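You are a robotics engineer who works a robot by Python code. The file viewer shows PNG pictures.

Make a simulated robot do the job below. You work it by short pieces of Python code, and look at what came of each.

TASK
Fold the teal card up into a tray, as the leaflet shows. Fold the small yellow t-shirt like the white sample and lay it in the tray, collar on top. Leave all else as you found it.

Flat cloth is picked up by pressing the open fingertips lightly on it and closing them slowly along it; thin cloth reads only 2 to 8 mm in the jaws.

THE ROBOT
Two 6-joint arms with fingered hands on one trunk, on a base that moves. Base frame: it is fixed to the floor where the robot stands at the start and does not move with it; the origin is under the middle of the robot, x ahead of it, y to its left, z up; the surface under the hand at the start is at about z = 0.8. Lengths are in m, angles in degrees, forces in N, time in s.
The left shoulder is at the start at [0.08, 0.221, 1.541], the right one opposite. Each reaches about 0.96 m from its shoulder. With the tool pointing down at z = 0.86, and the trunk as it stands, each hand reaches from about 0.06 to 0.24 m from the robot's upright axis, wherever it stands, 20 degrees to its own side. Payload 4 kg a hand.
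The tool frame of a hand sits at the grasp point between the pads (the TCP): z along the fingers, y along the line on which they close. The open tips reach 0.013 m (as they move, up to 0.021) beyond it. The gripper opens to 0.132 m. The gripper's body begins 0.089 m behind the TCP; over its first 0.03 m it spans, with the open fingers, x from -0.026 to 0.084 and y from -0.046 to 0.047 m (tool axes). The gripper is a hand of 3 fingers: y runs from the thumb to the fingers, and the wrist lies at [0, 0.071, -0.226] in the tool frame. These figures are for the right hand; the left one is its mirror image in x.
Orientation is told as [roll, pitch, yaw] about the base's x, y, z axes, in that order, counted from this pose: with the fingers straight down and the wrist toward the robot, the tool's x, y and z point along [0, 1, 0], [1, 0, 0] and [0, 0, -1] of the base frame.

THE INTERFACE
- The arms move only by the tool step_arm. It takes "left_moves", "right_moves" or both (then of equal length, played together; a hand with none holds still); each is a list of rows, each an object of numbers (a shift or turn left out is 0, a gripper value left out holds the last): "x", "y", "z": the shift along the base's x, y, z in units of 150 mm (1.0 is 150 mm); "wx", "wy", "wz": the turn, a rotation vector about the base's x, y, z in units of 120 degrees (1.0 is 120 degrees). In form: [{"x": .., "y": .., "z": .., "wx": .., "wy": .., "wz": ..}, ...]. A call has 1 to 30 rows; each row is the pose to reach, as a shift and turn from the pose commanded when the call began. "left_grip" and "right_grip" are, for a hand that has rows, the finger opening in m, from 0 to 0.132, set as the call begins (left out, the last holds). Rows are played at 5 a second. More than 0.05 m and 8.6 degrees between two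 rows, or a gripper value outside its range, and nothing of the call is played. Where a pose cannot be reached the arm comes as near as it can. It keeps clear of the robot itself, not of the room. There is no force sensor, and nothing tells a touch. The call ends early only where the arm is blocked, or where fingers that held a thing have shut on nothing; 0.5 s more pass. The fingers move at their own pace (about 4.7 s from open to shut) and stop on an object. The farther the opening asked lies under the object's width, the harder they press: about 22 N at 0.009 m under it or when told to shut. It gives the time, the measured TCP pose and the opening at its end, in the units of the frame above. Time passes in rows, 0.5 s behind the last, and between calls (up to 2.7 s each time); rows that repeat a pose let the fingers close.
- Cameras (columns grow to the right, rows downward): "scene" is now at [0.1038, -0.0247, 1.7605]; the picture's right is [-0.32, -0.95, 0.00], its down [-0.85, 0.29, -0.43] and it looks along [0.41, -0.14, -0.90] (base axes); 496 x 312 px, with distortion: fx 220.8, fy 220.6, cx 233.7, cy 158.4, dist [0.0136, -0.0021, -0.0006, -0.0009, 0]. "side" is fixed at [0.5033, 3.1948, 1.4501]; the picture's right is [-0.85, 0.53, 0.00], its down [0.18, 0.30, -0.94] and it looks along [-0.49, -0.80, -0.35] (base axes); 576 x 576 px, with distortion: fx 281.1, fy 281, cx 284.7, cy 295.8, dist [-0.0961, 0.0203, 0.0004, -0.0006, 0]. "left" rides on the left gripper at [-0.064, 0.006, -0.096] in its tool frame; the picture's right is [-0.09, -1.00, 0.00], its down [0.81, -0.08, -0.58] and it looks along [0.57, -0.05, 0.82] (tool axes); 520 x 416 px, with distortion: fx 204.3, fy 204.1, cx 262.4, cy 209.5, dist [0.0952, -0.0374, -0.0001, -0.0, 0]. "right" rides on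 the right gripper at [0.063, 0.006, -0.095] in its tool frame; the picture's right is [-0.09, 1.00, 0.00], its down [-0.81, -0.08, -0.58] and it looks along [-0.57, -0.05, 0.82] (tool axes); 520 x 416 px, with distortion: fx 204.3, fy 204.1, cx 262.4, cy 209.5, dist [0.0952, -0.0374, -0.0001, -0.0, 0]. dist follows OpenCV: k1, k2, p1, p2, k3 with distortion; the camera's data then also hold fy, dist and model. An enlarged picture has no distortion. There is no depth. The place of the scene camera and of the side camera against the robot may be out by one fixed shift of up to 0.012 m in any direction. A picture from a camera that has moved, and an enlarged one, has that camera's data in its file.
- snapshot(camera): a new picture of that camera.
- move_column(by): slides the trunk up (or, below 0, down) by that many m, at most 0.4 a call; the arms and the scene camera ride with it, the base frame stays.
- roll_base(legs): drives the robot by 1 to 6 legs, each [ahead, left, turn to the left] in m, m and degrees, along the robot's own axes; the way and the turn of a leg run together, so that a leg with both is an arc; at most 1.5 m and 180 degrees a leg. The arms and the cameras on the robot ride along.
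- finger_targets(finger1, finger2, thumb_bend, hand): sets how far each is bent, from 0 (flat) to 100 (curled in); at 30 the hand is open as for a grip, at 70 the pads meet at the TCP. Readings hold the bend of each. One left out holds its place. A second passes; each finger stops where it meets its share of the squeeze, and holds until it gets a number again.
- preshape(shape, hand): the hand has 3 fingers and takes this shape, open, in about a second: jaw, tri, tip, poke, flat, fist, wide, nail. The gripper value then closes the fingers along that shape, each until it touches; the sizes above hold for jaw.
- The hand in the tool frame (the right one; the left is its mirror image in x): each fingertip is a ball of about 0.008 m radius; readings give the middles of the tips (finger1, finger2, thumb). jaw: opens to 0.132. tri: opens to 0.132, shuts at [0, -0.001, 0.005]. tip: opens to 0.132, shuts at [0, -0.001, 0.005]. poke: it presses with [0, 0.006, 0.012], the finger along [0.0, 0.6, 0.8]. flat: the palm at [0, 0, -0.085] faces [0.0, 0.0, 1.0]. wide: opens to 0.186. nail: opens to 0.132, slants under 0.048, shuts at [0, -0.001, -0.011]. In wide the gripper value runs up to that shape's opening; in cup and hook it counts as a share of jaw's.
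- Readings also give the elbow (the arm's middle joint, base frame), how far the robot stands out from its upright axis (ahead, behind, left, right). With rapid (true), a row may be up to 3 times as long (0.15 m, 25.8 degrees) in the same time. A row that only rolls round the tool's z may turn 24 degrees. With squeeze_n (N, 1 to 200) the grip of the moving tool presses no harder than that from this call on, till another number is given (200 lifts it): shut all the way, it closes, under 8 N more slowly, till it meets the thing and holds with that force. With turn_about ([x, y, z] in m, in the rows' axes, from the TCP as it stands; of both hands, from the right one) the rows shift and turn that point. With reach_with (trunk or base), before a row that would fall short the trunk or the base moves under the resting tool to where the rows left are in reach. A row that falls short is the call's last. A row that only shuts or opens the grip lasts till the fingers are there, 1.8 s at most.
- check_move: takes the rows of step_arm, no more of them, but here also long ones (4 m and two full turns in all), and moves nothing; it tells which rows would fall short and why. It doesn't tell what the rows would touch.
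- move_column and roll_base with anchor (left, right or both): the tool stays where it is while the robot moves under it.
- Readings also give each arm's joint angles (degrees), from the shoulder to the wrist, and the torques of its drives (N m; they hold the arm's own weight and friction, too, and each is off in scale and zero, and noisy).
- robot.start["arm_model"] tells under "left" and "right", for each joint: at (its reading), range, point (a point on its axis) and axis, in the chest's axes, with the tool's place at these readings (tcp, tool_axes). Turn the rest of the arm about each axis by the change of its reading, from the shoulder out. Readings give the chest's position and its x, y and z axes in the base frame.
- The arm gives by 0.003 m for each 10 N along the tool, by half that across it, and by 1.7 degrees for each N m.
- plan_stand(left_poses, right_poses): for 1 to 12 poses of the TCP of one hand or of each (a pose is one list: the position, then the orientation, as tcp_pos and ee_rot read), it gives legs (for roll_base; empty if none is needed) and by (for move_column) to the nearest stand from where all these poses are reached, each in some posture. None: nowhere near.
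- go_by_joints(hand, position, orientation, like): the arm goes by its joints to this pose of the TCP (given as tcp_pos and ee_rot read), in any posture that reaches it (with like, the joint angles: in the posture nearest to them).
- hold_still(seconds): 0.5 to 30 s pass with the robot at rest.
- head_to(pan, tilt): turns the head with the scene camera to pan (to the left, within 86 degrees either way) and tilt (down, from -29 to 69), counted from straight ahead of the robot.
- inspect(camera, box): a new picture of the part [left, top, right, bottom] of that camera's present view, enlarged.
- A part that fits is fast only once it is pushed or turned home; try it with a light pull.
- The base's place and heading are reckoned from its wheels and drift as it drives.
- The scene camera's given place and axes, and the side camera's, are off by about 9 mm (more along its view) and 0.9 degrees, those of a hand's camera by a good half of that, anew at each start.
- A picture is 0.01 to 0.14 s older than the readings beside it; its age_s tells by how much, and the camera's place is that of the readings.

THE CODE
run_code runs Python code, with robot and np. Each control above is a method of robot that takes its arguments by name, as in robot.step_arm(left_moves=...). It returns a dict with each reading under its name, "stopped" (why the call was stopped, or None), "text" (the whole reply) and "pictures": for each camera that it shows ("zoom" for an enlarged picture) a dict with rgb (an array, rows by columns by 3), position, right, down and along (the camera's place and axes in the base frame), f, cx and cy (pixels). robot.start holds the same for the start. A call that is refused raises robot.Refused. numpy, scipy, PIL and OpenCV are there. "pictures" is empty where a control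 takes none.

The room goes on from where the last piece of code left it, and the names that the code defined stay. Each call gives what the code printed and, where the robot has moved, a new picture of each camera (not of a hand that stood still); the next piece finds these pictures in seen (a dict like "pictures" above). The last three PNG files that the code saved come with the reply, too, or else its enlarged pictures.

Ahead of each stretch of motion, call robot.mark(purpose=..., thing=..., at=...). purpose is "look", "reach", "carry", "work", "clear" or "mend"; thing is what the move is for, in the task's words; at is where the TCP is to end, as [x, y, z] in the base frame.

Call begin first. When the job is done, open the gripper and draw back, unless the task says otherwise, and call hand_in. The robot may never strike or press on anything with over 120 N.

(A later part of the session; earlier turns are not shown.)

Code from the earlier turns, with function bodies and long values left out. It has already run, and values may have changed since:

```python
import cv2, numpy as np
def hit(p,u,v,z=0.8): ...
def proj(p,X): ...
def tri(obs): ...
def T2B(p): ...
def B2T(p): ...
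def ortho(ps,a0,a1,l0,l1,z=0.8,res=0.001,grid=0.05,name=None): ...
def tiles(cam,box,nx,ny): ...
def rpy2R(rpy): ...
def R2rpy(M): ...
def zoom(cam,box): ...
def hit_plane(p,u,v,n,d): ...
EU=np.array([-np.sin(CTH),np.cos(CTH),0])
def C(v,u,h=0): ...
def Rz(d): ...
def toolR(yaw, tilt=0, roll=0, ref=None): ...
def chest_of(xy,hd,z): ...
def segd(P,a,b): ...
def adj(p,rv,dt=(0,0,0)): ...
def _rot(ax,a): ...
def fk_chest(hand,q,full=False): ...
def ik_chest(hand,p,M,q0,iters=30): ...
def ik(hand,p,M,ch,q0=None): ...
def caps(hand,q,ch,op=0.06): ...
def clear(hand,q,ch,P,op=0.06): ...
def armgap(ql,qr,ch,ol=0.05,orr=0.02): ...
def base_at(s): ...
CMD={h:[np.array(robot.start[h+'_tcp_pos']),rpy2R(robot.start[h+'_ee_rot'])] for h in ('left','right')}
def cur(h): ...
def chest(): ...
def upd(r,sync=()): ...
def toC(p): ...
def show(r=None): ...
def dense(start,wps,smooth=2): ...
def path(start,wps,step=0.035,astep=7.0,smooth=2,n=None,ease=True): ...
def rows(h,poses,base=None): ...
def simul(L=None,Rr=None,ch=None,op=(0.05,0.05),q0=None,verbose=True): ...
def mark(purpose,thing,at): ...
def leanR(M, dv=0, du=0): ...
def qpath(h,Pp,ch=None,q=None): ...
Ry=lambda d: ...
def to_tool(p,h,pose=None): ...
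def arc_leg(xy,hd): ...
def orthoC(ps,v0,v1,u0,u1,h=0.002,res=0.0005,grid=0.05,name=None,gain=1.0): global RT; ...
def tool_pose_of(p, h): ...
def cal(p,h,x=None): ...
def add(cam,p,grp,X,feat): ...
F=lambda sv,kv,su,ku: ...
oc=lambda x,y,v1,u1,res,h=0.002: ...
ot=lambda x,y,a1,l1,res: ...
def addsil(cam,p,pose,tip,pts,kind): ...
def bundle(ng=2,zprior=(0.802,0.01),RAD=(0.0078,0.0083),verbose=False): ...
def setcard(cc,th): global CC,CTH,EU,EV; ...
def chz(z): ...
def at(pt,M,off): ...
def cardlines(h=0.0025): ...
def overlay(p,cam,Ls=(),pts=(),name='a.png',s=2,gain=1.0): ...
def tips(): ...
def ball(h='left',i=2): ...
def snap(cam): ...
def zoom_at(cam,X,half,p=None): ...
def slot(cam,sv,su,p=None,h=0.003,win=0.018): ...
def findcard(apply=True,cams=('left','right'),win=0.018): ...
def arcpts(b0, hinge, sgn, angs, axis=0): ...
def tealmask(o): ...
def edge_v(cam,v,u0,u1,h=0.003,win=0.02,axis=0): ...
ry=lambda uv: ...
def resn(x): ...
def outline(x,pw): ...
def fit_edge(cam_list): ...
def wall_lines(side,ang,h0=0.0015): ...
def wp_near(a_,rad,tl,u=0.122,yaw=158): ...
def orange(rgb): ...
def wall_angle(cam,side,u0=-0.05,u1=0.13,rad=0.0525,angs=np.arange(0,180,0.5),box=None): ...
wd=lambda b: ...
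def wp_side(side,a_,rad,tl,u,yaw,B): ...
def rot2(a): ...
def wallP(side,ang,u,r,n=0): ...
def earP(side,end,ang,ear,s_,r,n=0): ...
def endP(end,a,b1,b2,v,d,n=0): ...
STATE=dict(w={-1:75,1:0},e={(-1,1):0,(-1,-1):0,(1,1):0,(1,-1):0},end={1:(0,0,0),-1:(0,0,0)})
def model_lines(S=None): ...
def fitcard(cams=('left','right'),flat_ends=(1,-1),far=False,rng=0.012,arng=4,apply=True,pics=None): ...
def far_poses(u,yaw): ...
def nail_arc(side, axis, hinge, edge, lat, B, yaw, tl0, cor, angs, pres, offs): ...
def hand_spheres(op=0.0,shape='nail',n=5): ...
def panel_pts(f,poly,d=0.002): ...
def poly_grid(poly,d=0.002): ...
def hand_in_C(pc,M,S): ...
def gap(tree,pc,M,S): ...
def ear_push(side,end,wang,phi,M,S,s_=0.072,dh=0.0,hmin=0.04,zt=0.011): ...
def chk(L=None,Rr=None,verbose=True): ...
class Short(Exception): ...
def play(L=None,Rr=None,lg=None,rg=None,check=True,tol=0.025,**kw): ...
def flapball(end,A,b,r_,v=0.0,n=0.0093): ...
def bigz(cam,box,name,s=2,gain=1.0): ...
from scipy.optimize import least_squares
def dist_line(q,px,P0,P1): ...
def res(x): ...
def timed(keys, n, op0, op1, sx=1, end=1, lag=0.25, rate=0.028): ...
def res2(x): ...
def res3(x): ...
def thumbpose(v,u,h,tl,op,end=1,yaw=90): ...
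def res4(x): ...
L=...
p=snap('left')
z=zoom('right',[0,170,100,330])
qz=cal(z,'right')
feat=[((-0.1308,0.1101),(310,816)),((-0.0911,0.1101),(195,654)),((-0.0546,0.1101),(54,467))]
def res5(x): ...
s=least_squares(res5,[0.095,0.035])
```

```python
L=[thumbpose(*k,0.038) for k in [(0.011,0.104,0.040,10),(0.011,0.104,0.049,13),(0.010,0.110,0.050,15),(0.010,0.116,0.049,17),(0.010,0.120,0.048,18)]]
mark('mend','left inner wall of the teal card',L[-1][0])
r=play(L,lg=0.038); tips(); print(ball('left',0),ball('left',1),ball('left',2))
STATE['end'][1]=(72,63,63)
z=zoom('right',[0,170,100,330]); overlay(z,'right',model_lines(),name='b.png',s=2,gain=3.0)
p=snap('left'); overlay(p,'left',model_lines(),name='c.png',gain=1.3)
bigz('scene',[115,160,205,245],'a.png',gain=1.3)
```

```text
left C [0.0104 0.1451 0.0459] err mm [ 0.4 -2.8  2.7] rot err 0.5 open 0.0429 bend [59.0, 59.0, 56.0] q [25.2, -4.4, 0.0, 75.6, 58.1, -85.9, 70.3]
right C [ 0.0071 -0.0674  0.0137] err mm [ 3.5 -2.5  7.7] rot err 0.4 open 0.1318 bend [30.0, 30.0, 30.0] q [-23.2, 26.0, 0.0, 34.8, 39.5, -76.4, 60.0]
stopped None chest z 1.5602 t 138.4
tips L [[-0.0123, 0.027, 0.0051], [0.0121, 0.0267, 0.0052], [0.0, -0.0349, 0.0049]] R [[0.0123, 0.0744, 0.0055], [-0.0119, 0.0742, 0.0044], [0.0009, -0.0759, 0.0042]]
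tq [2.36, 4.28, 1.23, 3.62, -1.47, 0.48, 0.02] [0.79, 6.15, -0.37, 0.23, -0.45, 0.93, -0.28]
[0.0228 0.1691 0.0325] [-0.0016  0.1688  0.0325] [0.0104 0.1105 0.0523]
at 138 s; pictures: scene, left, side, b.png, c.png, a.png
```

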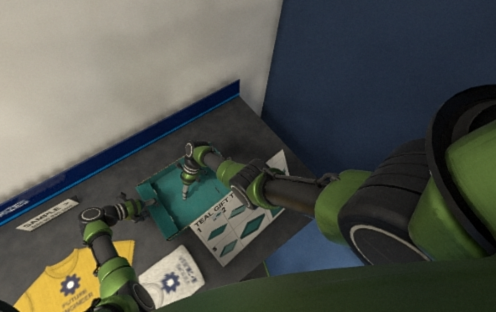

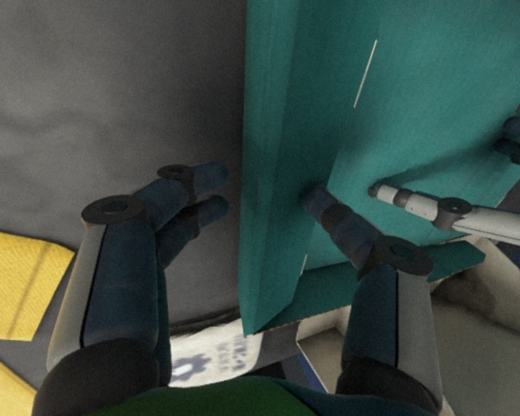

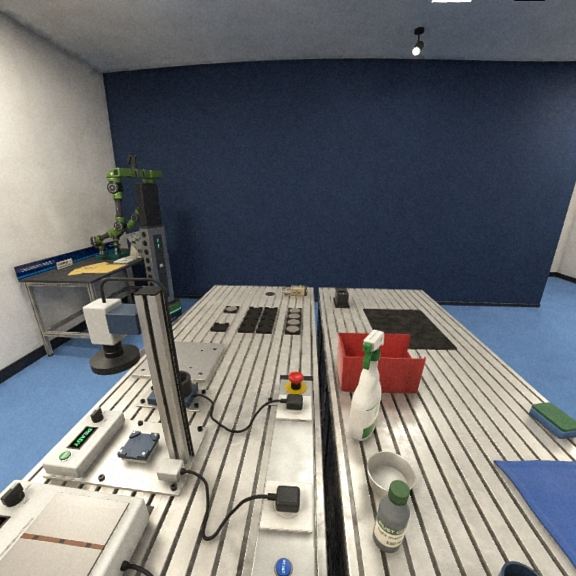

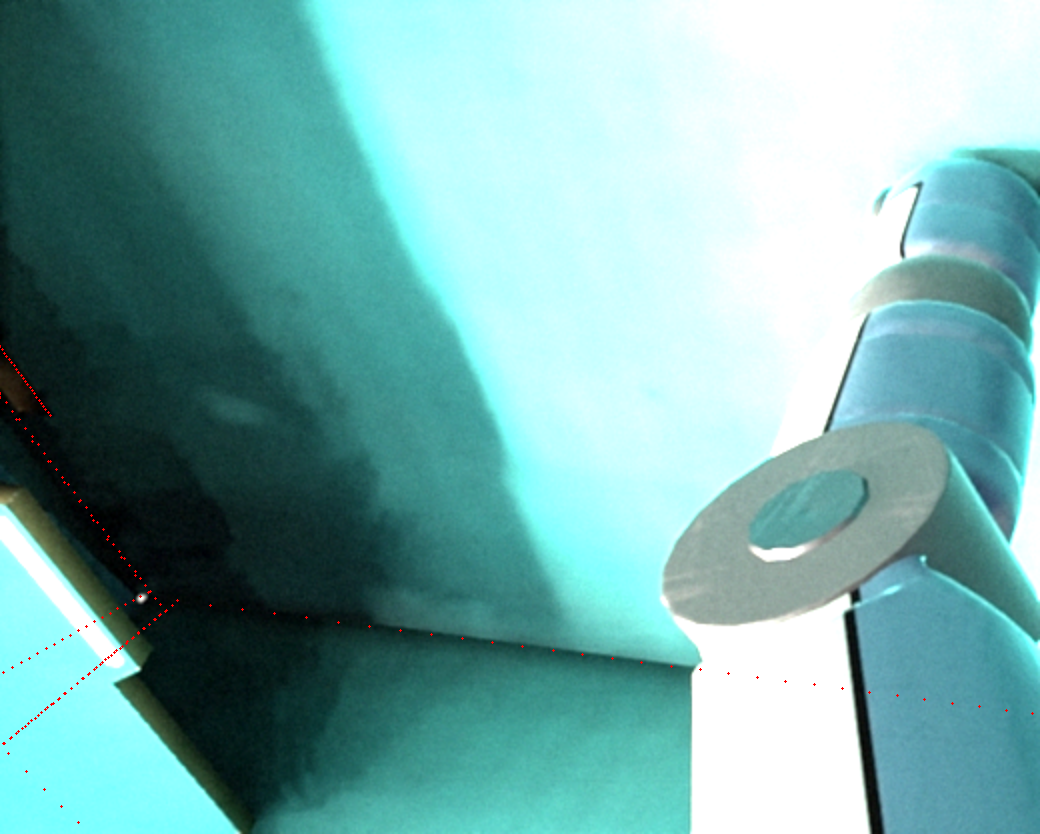

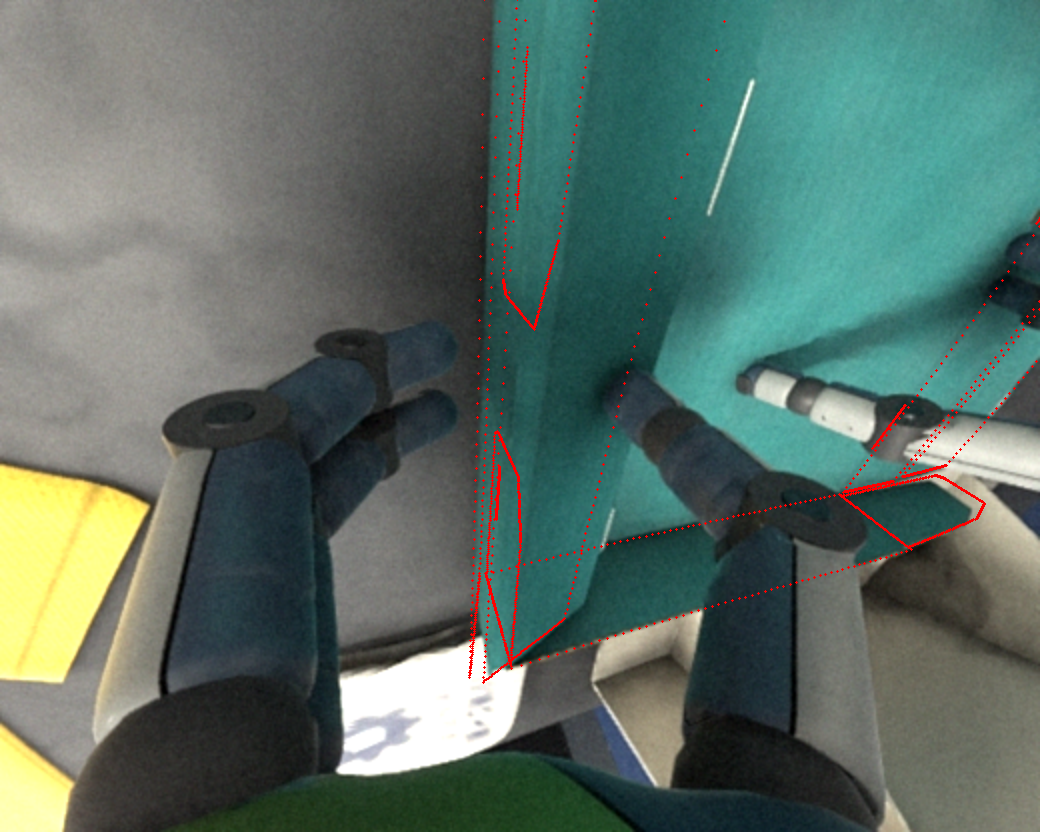

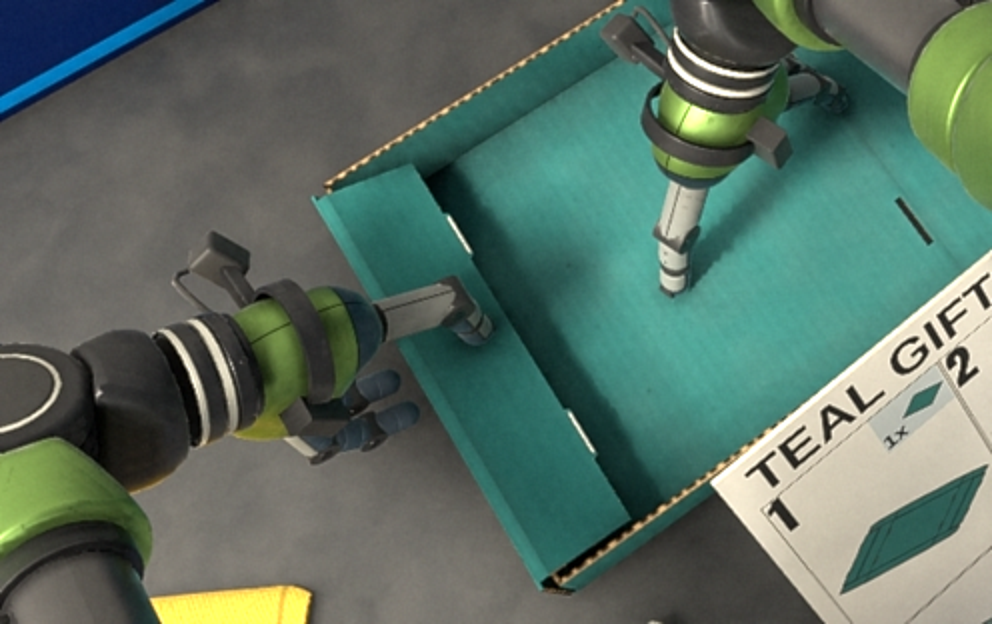

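```python
L=[(C(0.010,u_,h_),toolR(90,t_)) for u_,h_,t_ in [(0.146,0.038,16),(0.1435,0.033,13),(0.141,0.028,10),(0.139,0.025,8)]]
mark('work','left inner wall of the teal card',L[-1][0])
r=play(L,lg=0.018); tips(); print(ball('left',0),ball('left',1),ball('left',2))
STATE['end'][1]=(88,76,76)
z=zoom('right',[0,170,100,330]); overlay(z,'right',model_lines(),name='b.png',s=2,gain=3.0)
p=snap('left'); overlay(p,'left',model_lines(),name='c.png',gain=1.3)
bigz('scene',[115,160,205,245],'a.png',gain=1.3)
```

```text
left C [0.0112 0.1379 0.0278] err mm [ 1.2 -1.1  2.8] rot err 0.5 open 0.0362 bend [64.0, 64.0, 55.0] q [17.5, -4.8, 0.0, 76.6, 50.1, -77.5, 76.5]
right C [ 0.0069 -0.067   0.0135] err mm [ 3.3 -2.1  7.5] rot err 0.2 open 0.1306 bend [30.0, 30.0, 30.0] q [-23.2, 26.2, 0.0, 34.3, 39.5, -76.4, 59.9]
stopped None chest z 1.5602 t 139.8
tips L [[-0.0117, 0.0179, 0.0057], [0.0126, 0.0179, 0.0052], [-0.0002, -0.0315, 0.0025]] R [[0.0123, 0.0744, 0.0055], [-0.0119, 0.0742, 0.0044], [-0.0006, -0.0752, 0.0036]]
tq [1.48, 4.02, 0.42, 4.35, -0.53, 0.53, -0.06] [0.33, 6.94, -0.26, -0.49, -0.43, 0.79, -0.33]
[0.0229 0.1547 0.0195] [-0.0014  0.1549  0.02  ] [0.0113 0.1064 0.03  ]
at 142 s; pictures: scene, left, side, b.png, c.png, a.png
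```

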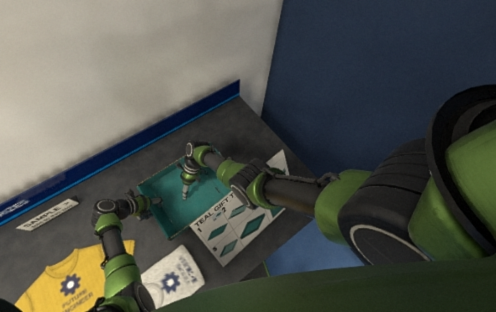

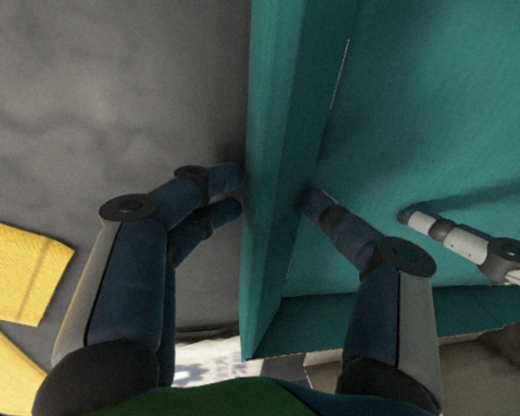

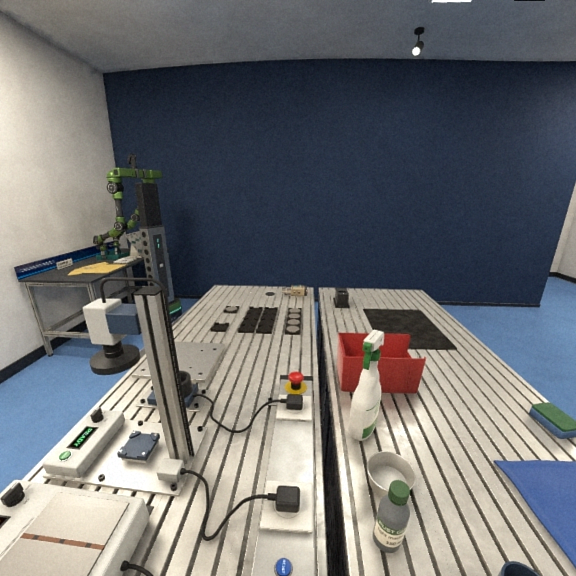

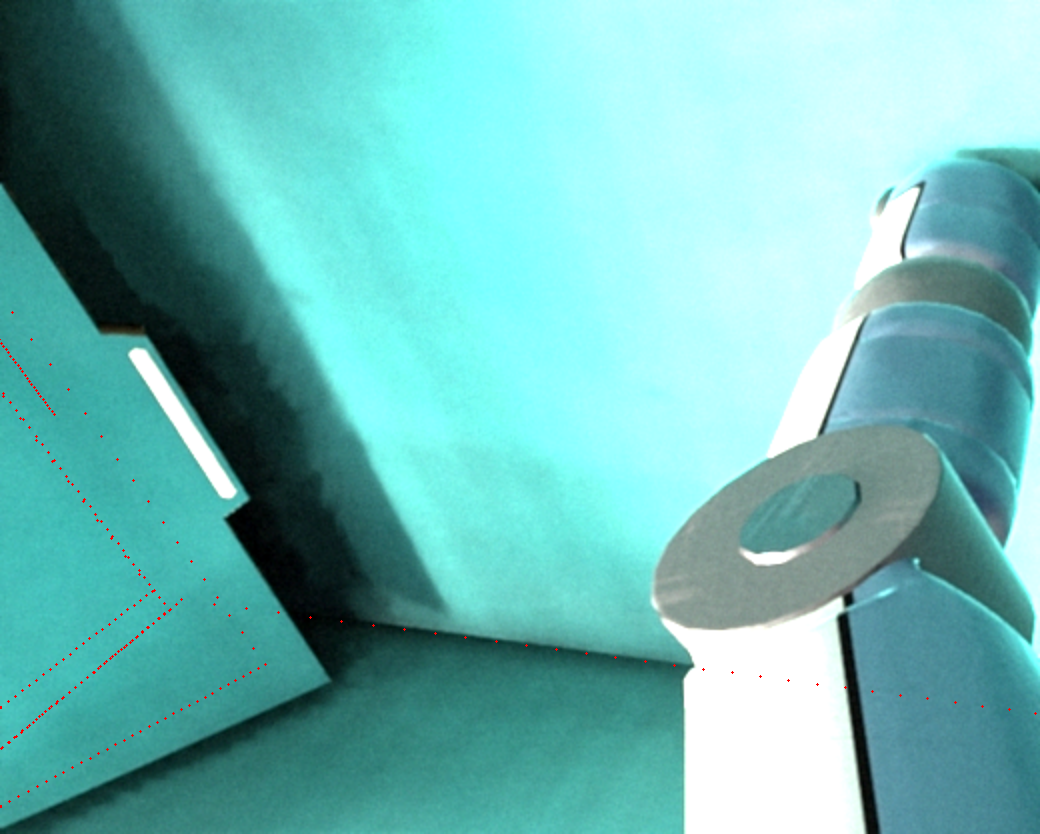

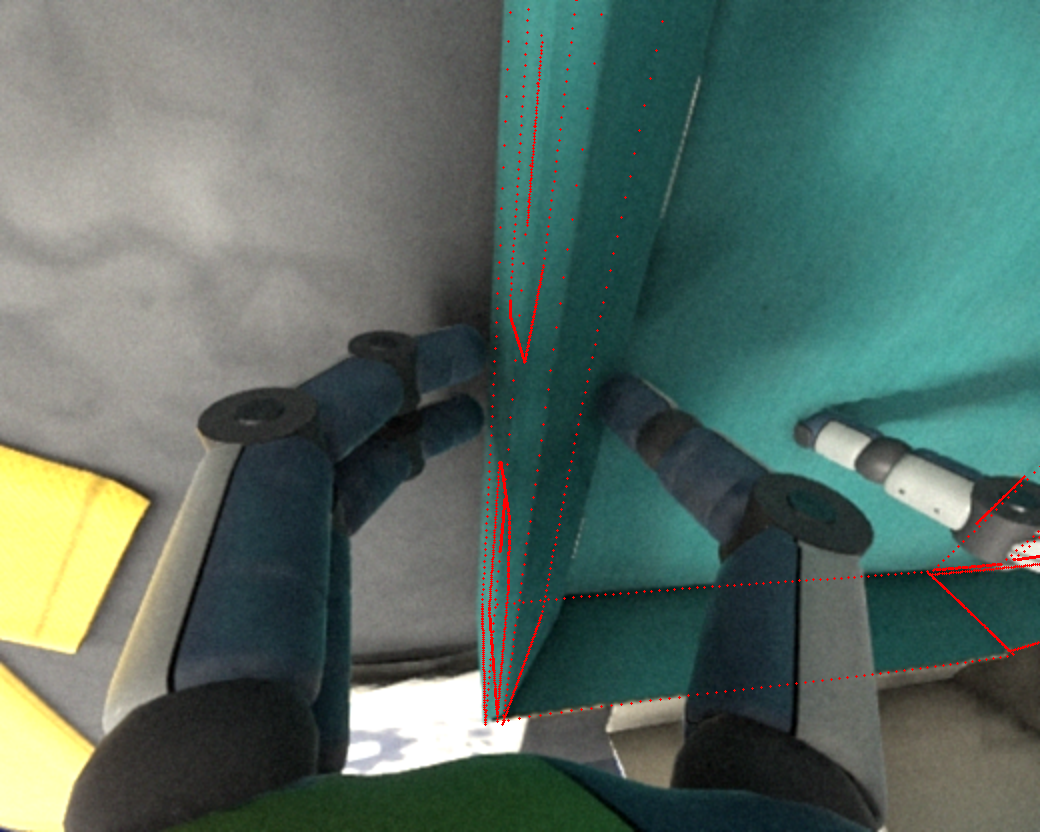

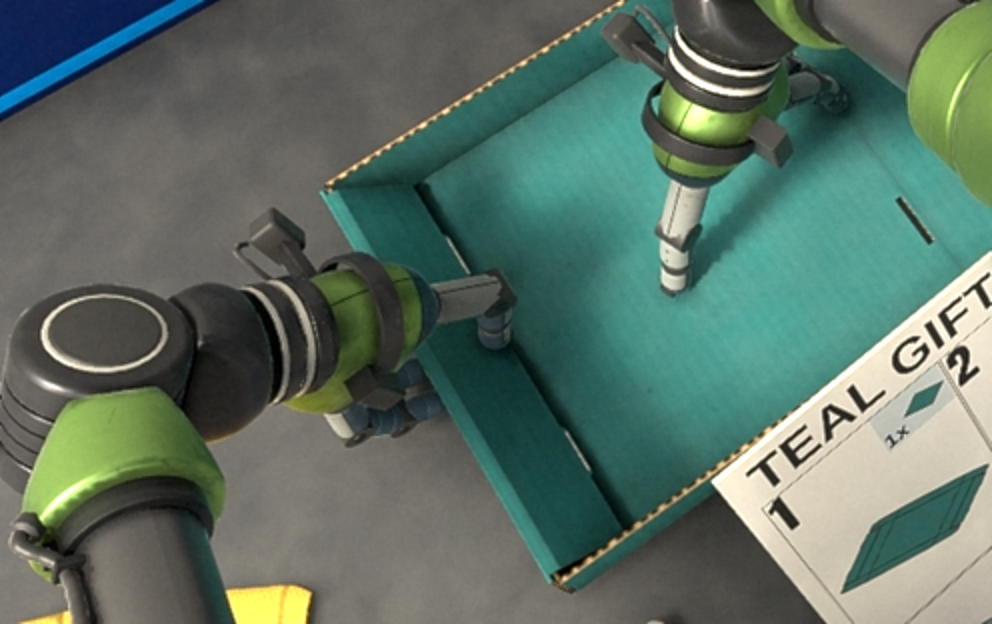

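```python
L=[(C(0.010,u_,h_),toolR(90,t_)) for u_,h_,t_ in [(0.140,0.025,6),(0.141,0.0245,4),(0.1415,0.024,2),(0.142,0.024,0),(0.142,0.024,0),(0.142,0.024,0)]]
mark('work','left inner wall of the teal card',L[-1][0])
r=play(L,lg=0.0); tips(); print(ball('left',0),ball('left',1),ball('left',2)); print(r['text'][:600])
STATE['end'][1]=(90,90,90)
z=zoom('right',[0,170,100,330]); overlay(z,'right',model_lines(),name='b.png',s=2,gain=2.0)
p=snap('left'); overlay(p,'left',model_lines(),name='c.png',gain=1.3)
bigz('scene',[115,160,205,245],'a.png',gain=1.3)
```

```text
left C [0.0109 0.1407 0.0265] err mm [ 0.9 -1.3  2.5] rot err 0.6 open 0.0362 bend [64.0, 64.0, 55.0] q [12.6, -5.4, 0.0, 79.1, 42.3, -74.0, 83.4]
right C [ 0.0071 -0.067   0.0135] err mm [ 3.5 -2.2  7.5] rot err 0.4 open 0.1312 bend [30.0, 30.0, 30.0] q [-23.2, 26.1, 0.0, 34.5, 39.5, -76.4, 59.9]
stopped None chest z 1.5602 t 145.2
tips L [[-0.0117, 0.0179, 0.0057], [0.0126, 0.0179, 0.0052], [-0.0002, -0.0315, 0.0025]] R [[0.0123, 0.0744, 0.0055], [-0.0119, 0.0742, 0.0044], [-0.0006, -0.0752, 0.0036]]
tq [0.97, 4.25, 1.2, 4.12, -0.51, 0.14, -0.12] [0.11, 6.02, -0.29, 0.15, -0.49, 0.93, -0.28]
[0.0226 0.1585 0.0206] [-0.0017  0.1585  0.0211] [0.0111 0.1091 0.0243]
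clock: 145.2
left_tcp_pos: [0.6139, -0.4152, 0.8265]
left_ee_rot: [-0.1, 0.6, 54.6]
left_opening: 0.0362
left_shape: jaw
left_bend: [64.0, 64.0, 55.0]
left_fingertips: [[-0.0117, 0.0179, 0.0057], [0.0126, 0.0179, 0.0052], [-0.0002, -0.0315, 0.0025]]
left_joint angles: [12.6, -5.4, 0.0, 79.1, 42.3, -74.0, 83.4]
left_joint torques: [0.97, 4.25, 1.2, 4.12, -0.51, 0.14, -0.12]
left_elbow: [0.417, -0.147, 1.183]
right_tcp_pos: [0.4905, -0.5823, 0.8135]
right_ee_rot: [0.2, -0.3, -105.6]
right_opening: 0.1312
right_shape: jaw
right_bend: [30.0, 30.0, 30.0]
right_fingertips: [[0.0123, 0.0744, 0.0055],
at 148 s; pictures: scene, left, side, b.png, c.png, a.png
```

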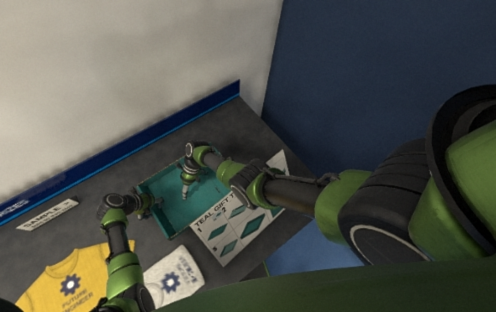

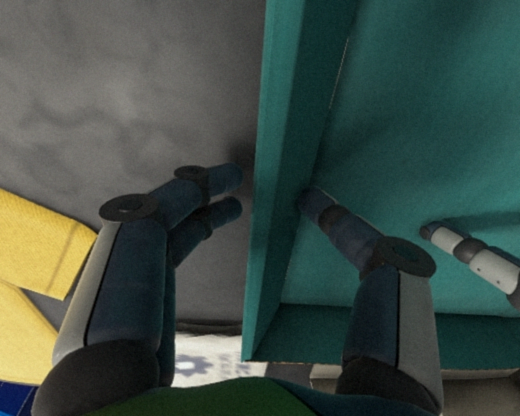

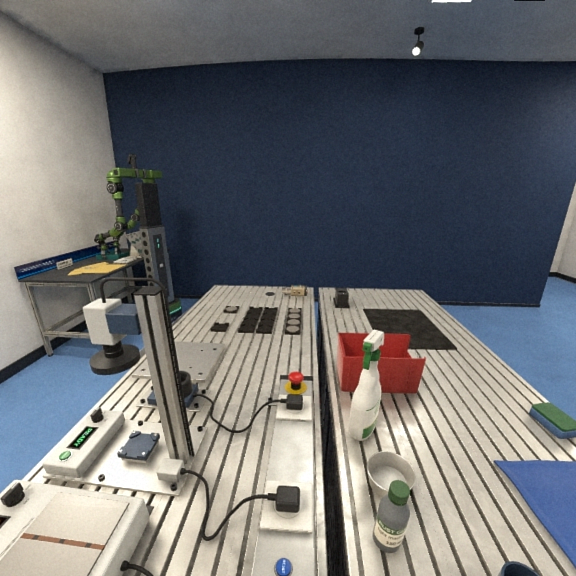

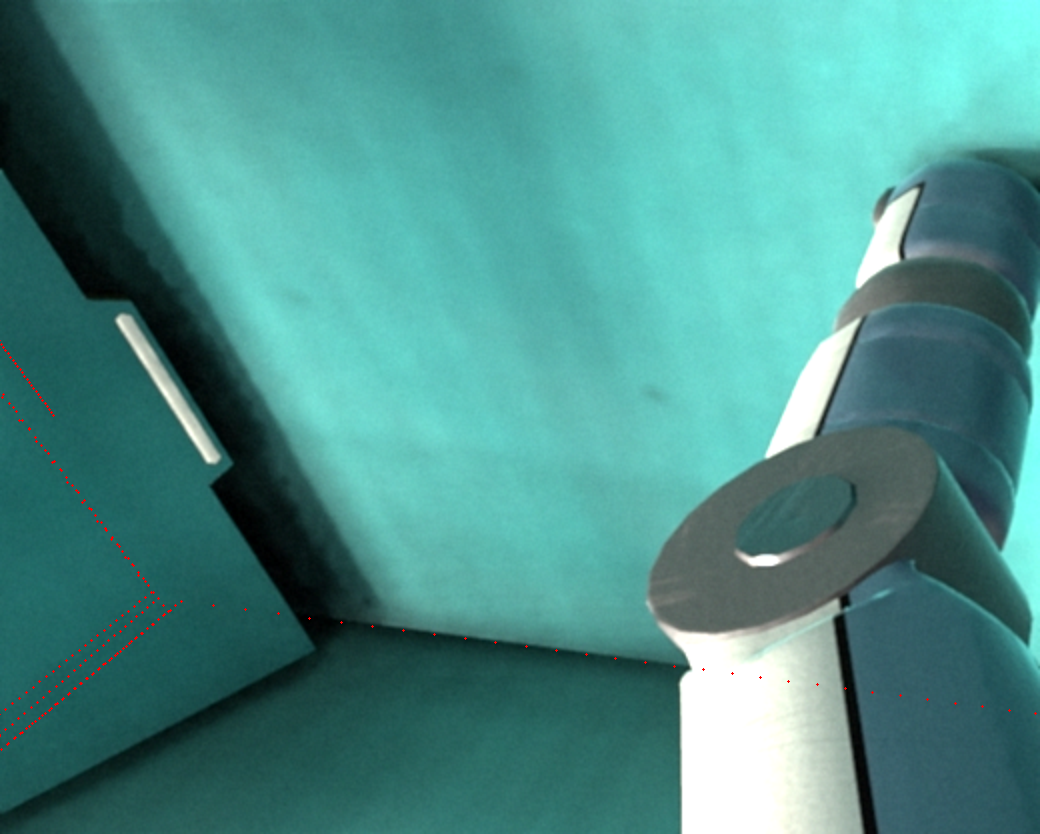

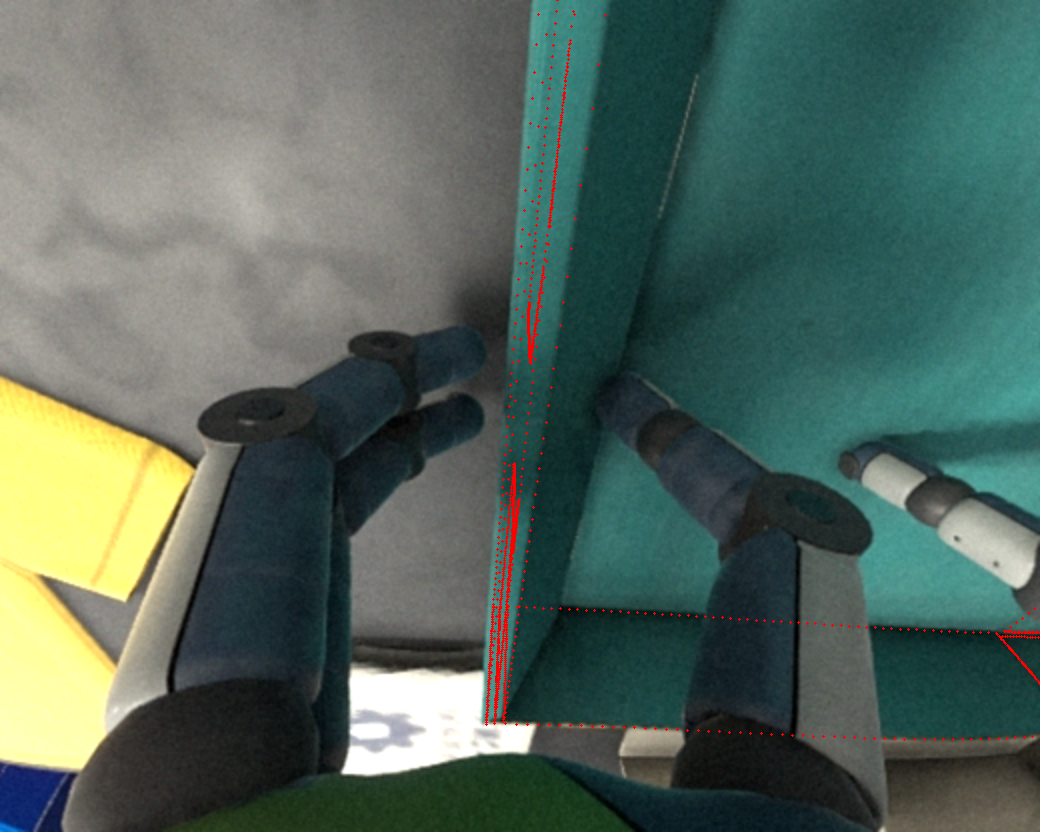

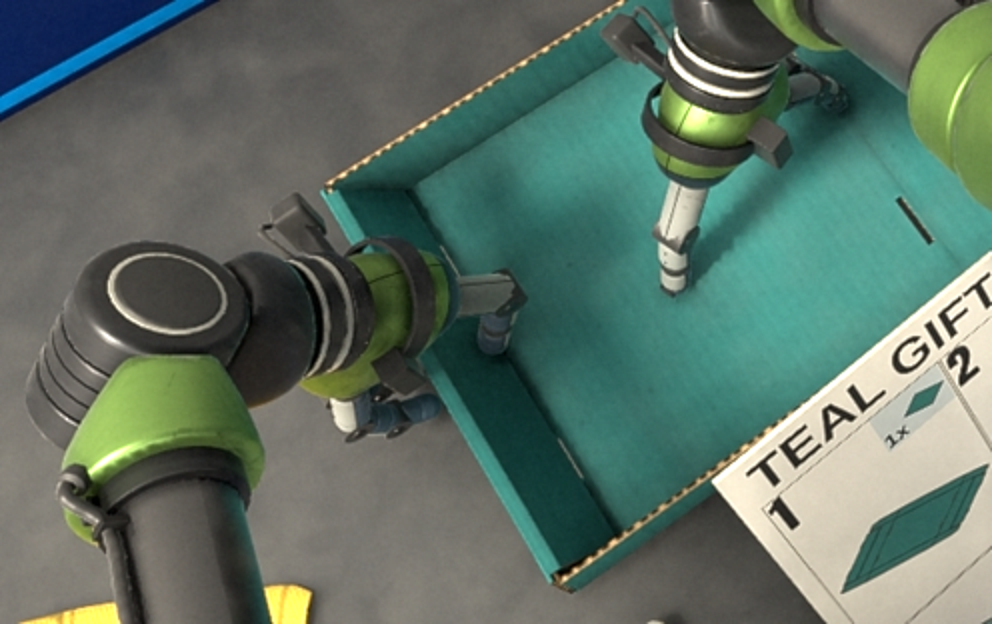

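```python
L=[(C(0.010,u_,h_),toolR(90,0)) for u_,h_ in [(0.148,0.021),(0.154,0.0195),(0.159,0.020),(0.163,0.021)]]
mark('work','left inner wall of the teal card',L[-1][0])
r=play(L); tips(); print(ball('left',0),ball('left',1),ball('left',2))
z=zoom('right',[0,170,100,330]); overlay(z,'right',model_lines(),name='b.png',s=2,gain=2.0)
p=snap('left'); overlay(p,'left',model_lines(),name='c.png',gain=1.3)
bigz('scene',[125,180,195,245],'a.png',gain=1.5)
```

```text
left C [0.0111 0.1569 0.0239] err mm [ 1.1 -6.1  2.9] rot err 0.9 open 0.0432 bend [67.0, 67.0, 50.0] q [16.0, -5.3, 0.0, 78.5, 42.5, -75.9, 80.3]
right C [ 0.0072 -0.0674  0.0137] err mm [ 3.6 -2.5  7.7] rot err 0.5 open 0.1318 bend [30.0, 30.0, 30.0] q [-23.4, 26.1, 0.0, 34.7, 39.4, -76.3, 60.1]
stopped None chest z 1.5602 t 150.4
tips L [[-0.0116, 0.0149, 0.0031], [0.0122, 0.0141, 0.0031], [-0.0005, -0.041, 0.0047]] R [[0.0123, 0.0744, 0.0055], [-0.0121, 0.0725, 0.0046], [0.0, -0.0759, 0.0042]]
tq [5.3, 3.57, 0.1, 4.42, -3.31, 0.77, -0.11] [1.54, 5.3, -0.33, -0.15, -0.89, 0.94, -0.21]
[0.0228 0.1717 0.0206] [-0.001   0.171   0.0206] [0.0116 0.1158 0.0198]
at 153 s; pictures: scene, left, side, b.png, c.png, a.png
```

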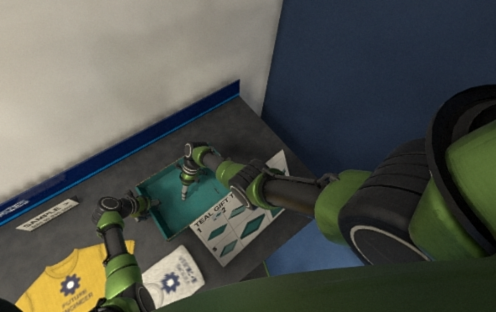

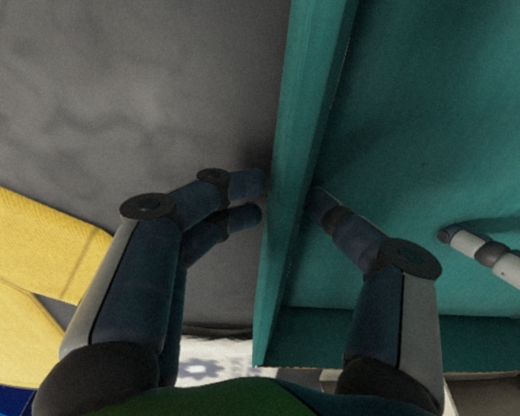

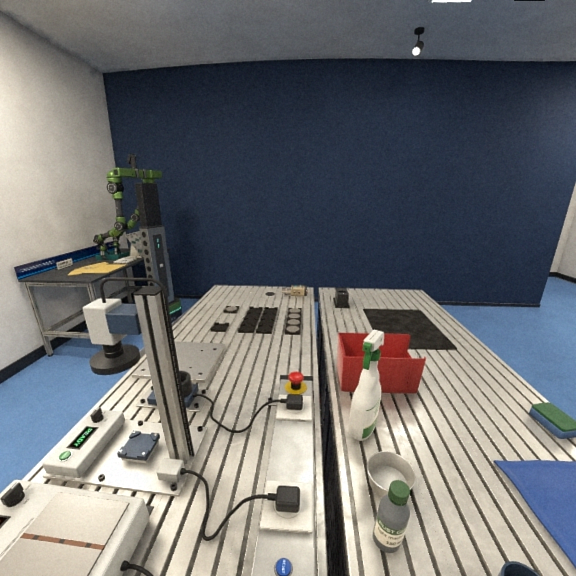

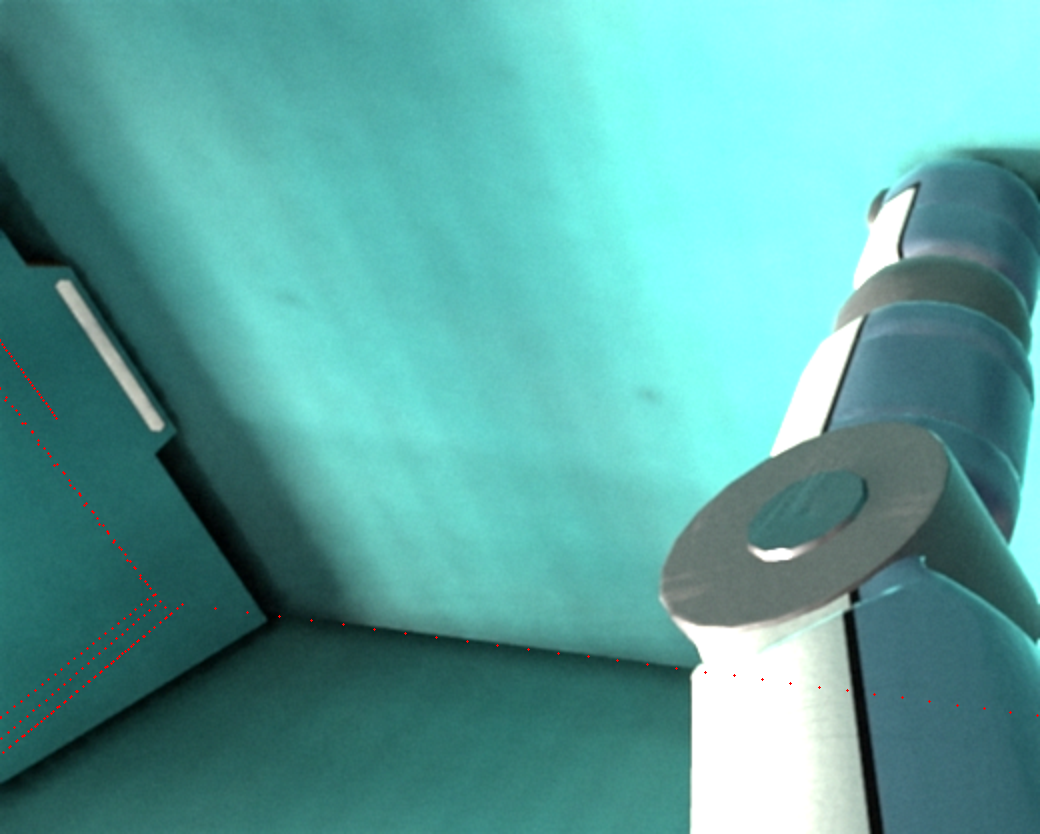

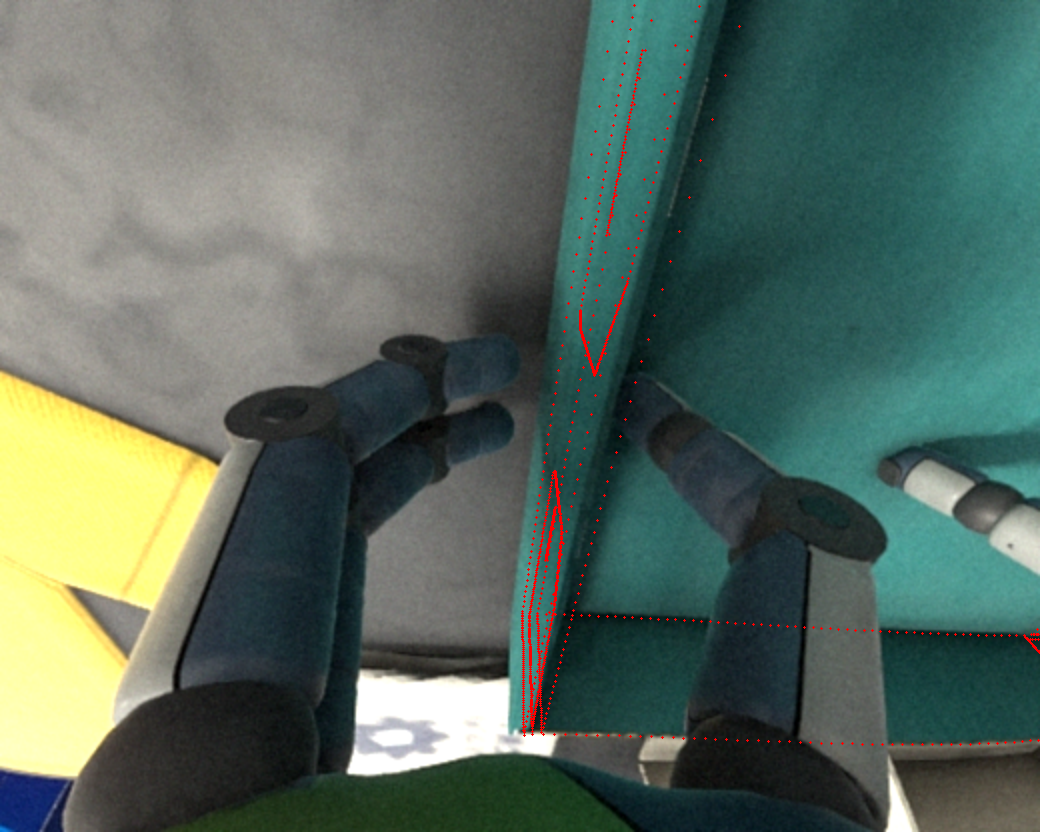

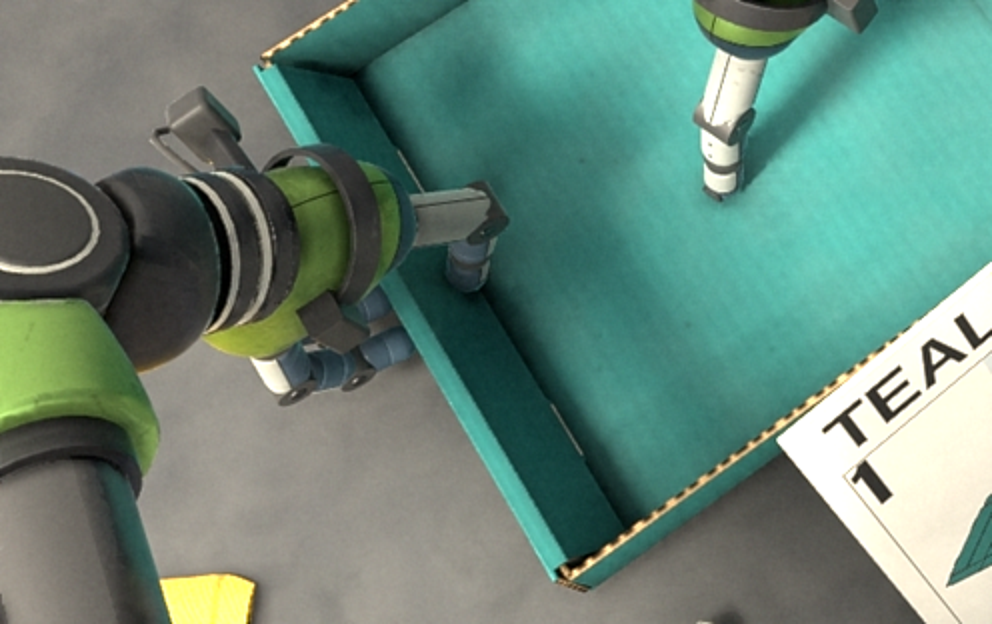

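```python
qz=cal(z,'right')
def fitline(feat,x0):
    def rs(x): return np.concatenate([proj(qz,C(v,x[0],x[1]))[0]-(np.array(px)/2-.5) for v,px in feat])
    s=least_squares(rs,x0); print(s.x.round(4),rs(s.x).round(1)); return s.x
fitline([(-0.1308,(267,620)),(-0.0911,(157,453)),(-0.0546,(28,266))],[0.12,0.01])
fitline([(-0.0895,(176,432)),(-0.0562,(70,268))],[0.12,0.01])
z=zoom('right',[0,200,60,300]); overlay(z,'right',model_lines(),name='b.png',s=2,gain=2.5)
```

```text
[0.1212 0.0062] [ 1.  -0.1  0.5  1.8 -1.1 -1.9]
[0.12   0.0037] [ 2.5  2.9 -2.  -3.1]
at 155 s; pictures: b.png
```

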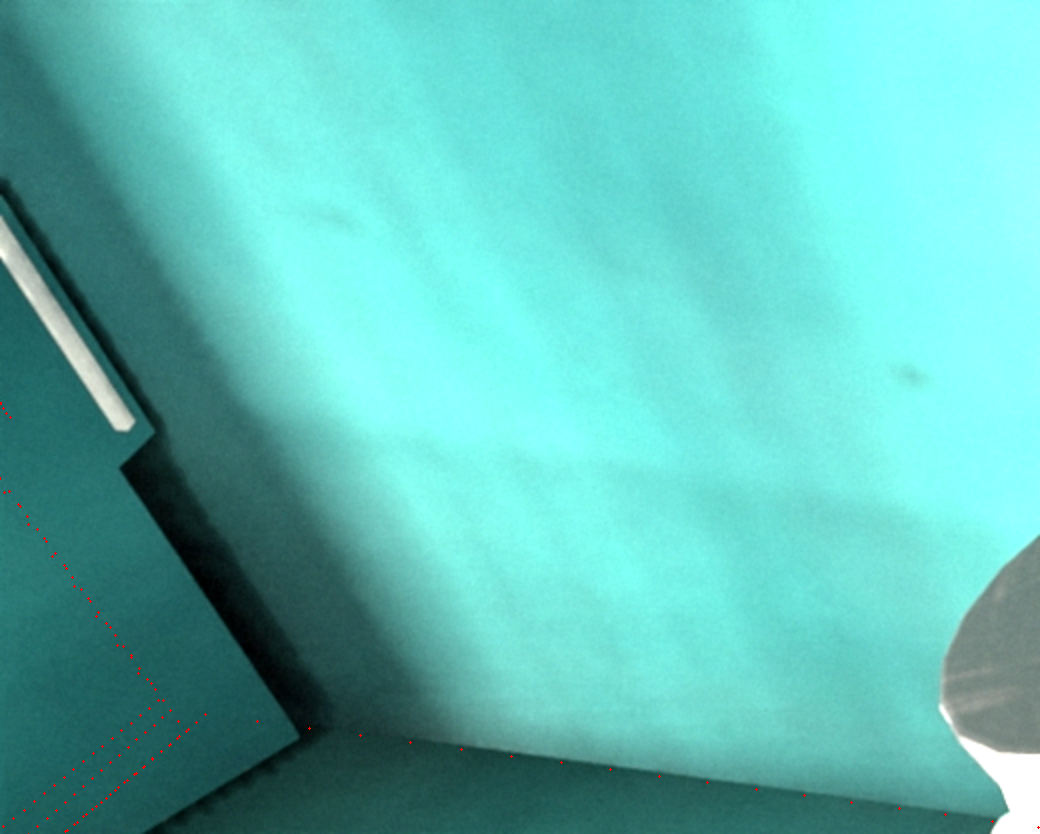

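```python
L=[(C(0.010,u_,h_),toolR(90,0)) for u_,h_ in [(0.167,0.024),(0.172,0.026),(0.177,0.027),(0.180,0.027)]]
pr,Mr=CMD['right']; Rr=[(pr-np.array([0,0,0.002])-0.0015*EU,Mr),(pr-np.array([0,0,0.003])-0.003*EU,Mr)]
mark('work','left inner wall of the teal card',L[-1][0])
r=play(L,Rr); tips(); print(ball('left',0),ball('left',1),ball('left',2))
z=zoom('right',[0,170,100,330]); overlay(z,'right',model_lines(),name='b.png',s=2,gain=2.0)
p=snap('left'); overlay(p,'left',model_lines(),name='c.png',gain=1.3)
bigz('scene',[125,180,195,245],'a.png',gain=1.5)
```

```text
left C [0.0098 0.1718 0.027 ] err mm [-0.2 -8.2 -0. ] rot err 0.8 open 0.032 bend [74.0, 74.0, 53.0] q [18.5, -5.7, 0.0, 79.5, 42.0, -78.0, 79.0]
right C [ 0.0093 -0.0654  0.0135] err mm [ 5.7  2.5 10.5] rot err 0.6 open 0.1315 bend [30.0, 30.0, 30.0] q [-23.6, 26.5, 0.0, 33.9, 39.5, -75.7, 59.9]
stopped None chest z 1.5602 t 157.1
tips L [[-0.0116, 0.0021, -0.0017], [0.0121, 0.0011, 0.0006], [-0.0003, -0.036, 0.0041]] R [[0.012, 0.0724, 0.0047], [-0.0118, 0.0747, 0.0045], [0.0, -0.0759, 0.0042]]
tq [10.25, 6.17, 1.33, 5.63, -5.91, 0.98, -0.11] [8.17, 1.78, -0.14, -2.52, -4.05, 1.55, 0.16]
[0.0214 0.1739 0.0287] [-0.0023  0.1729  0.0264] [0.01   0.1357 0.0234]
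at 160 s; pictures: scene, left, side, b.png, c.png, a.png
```

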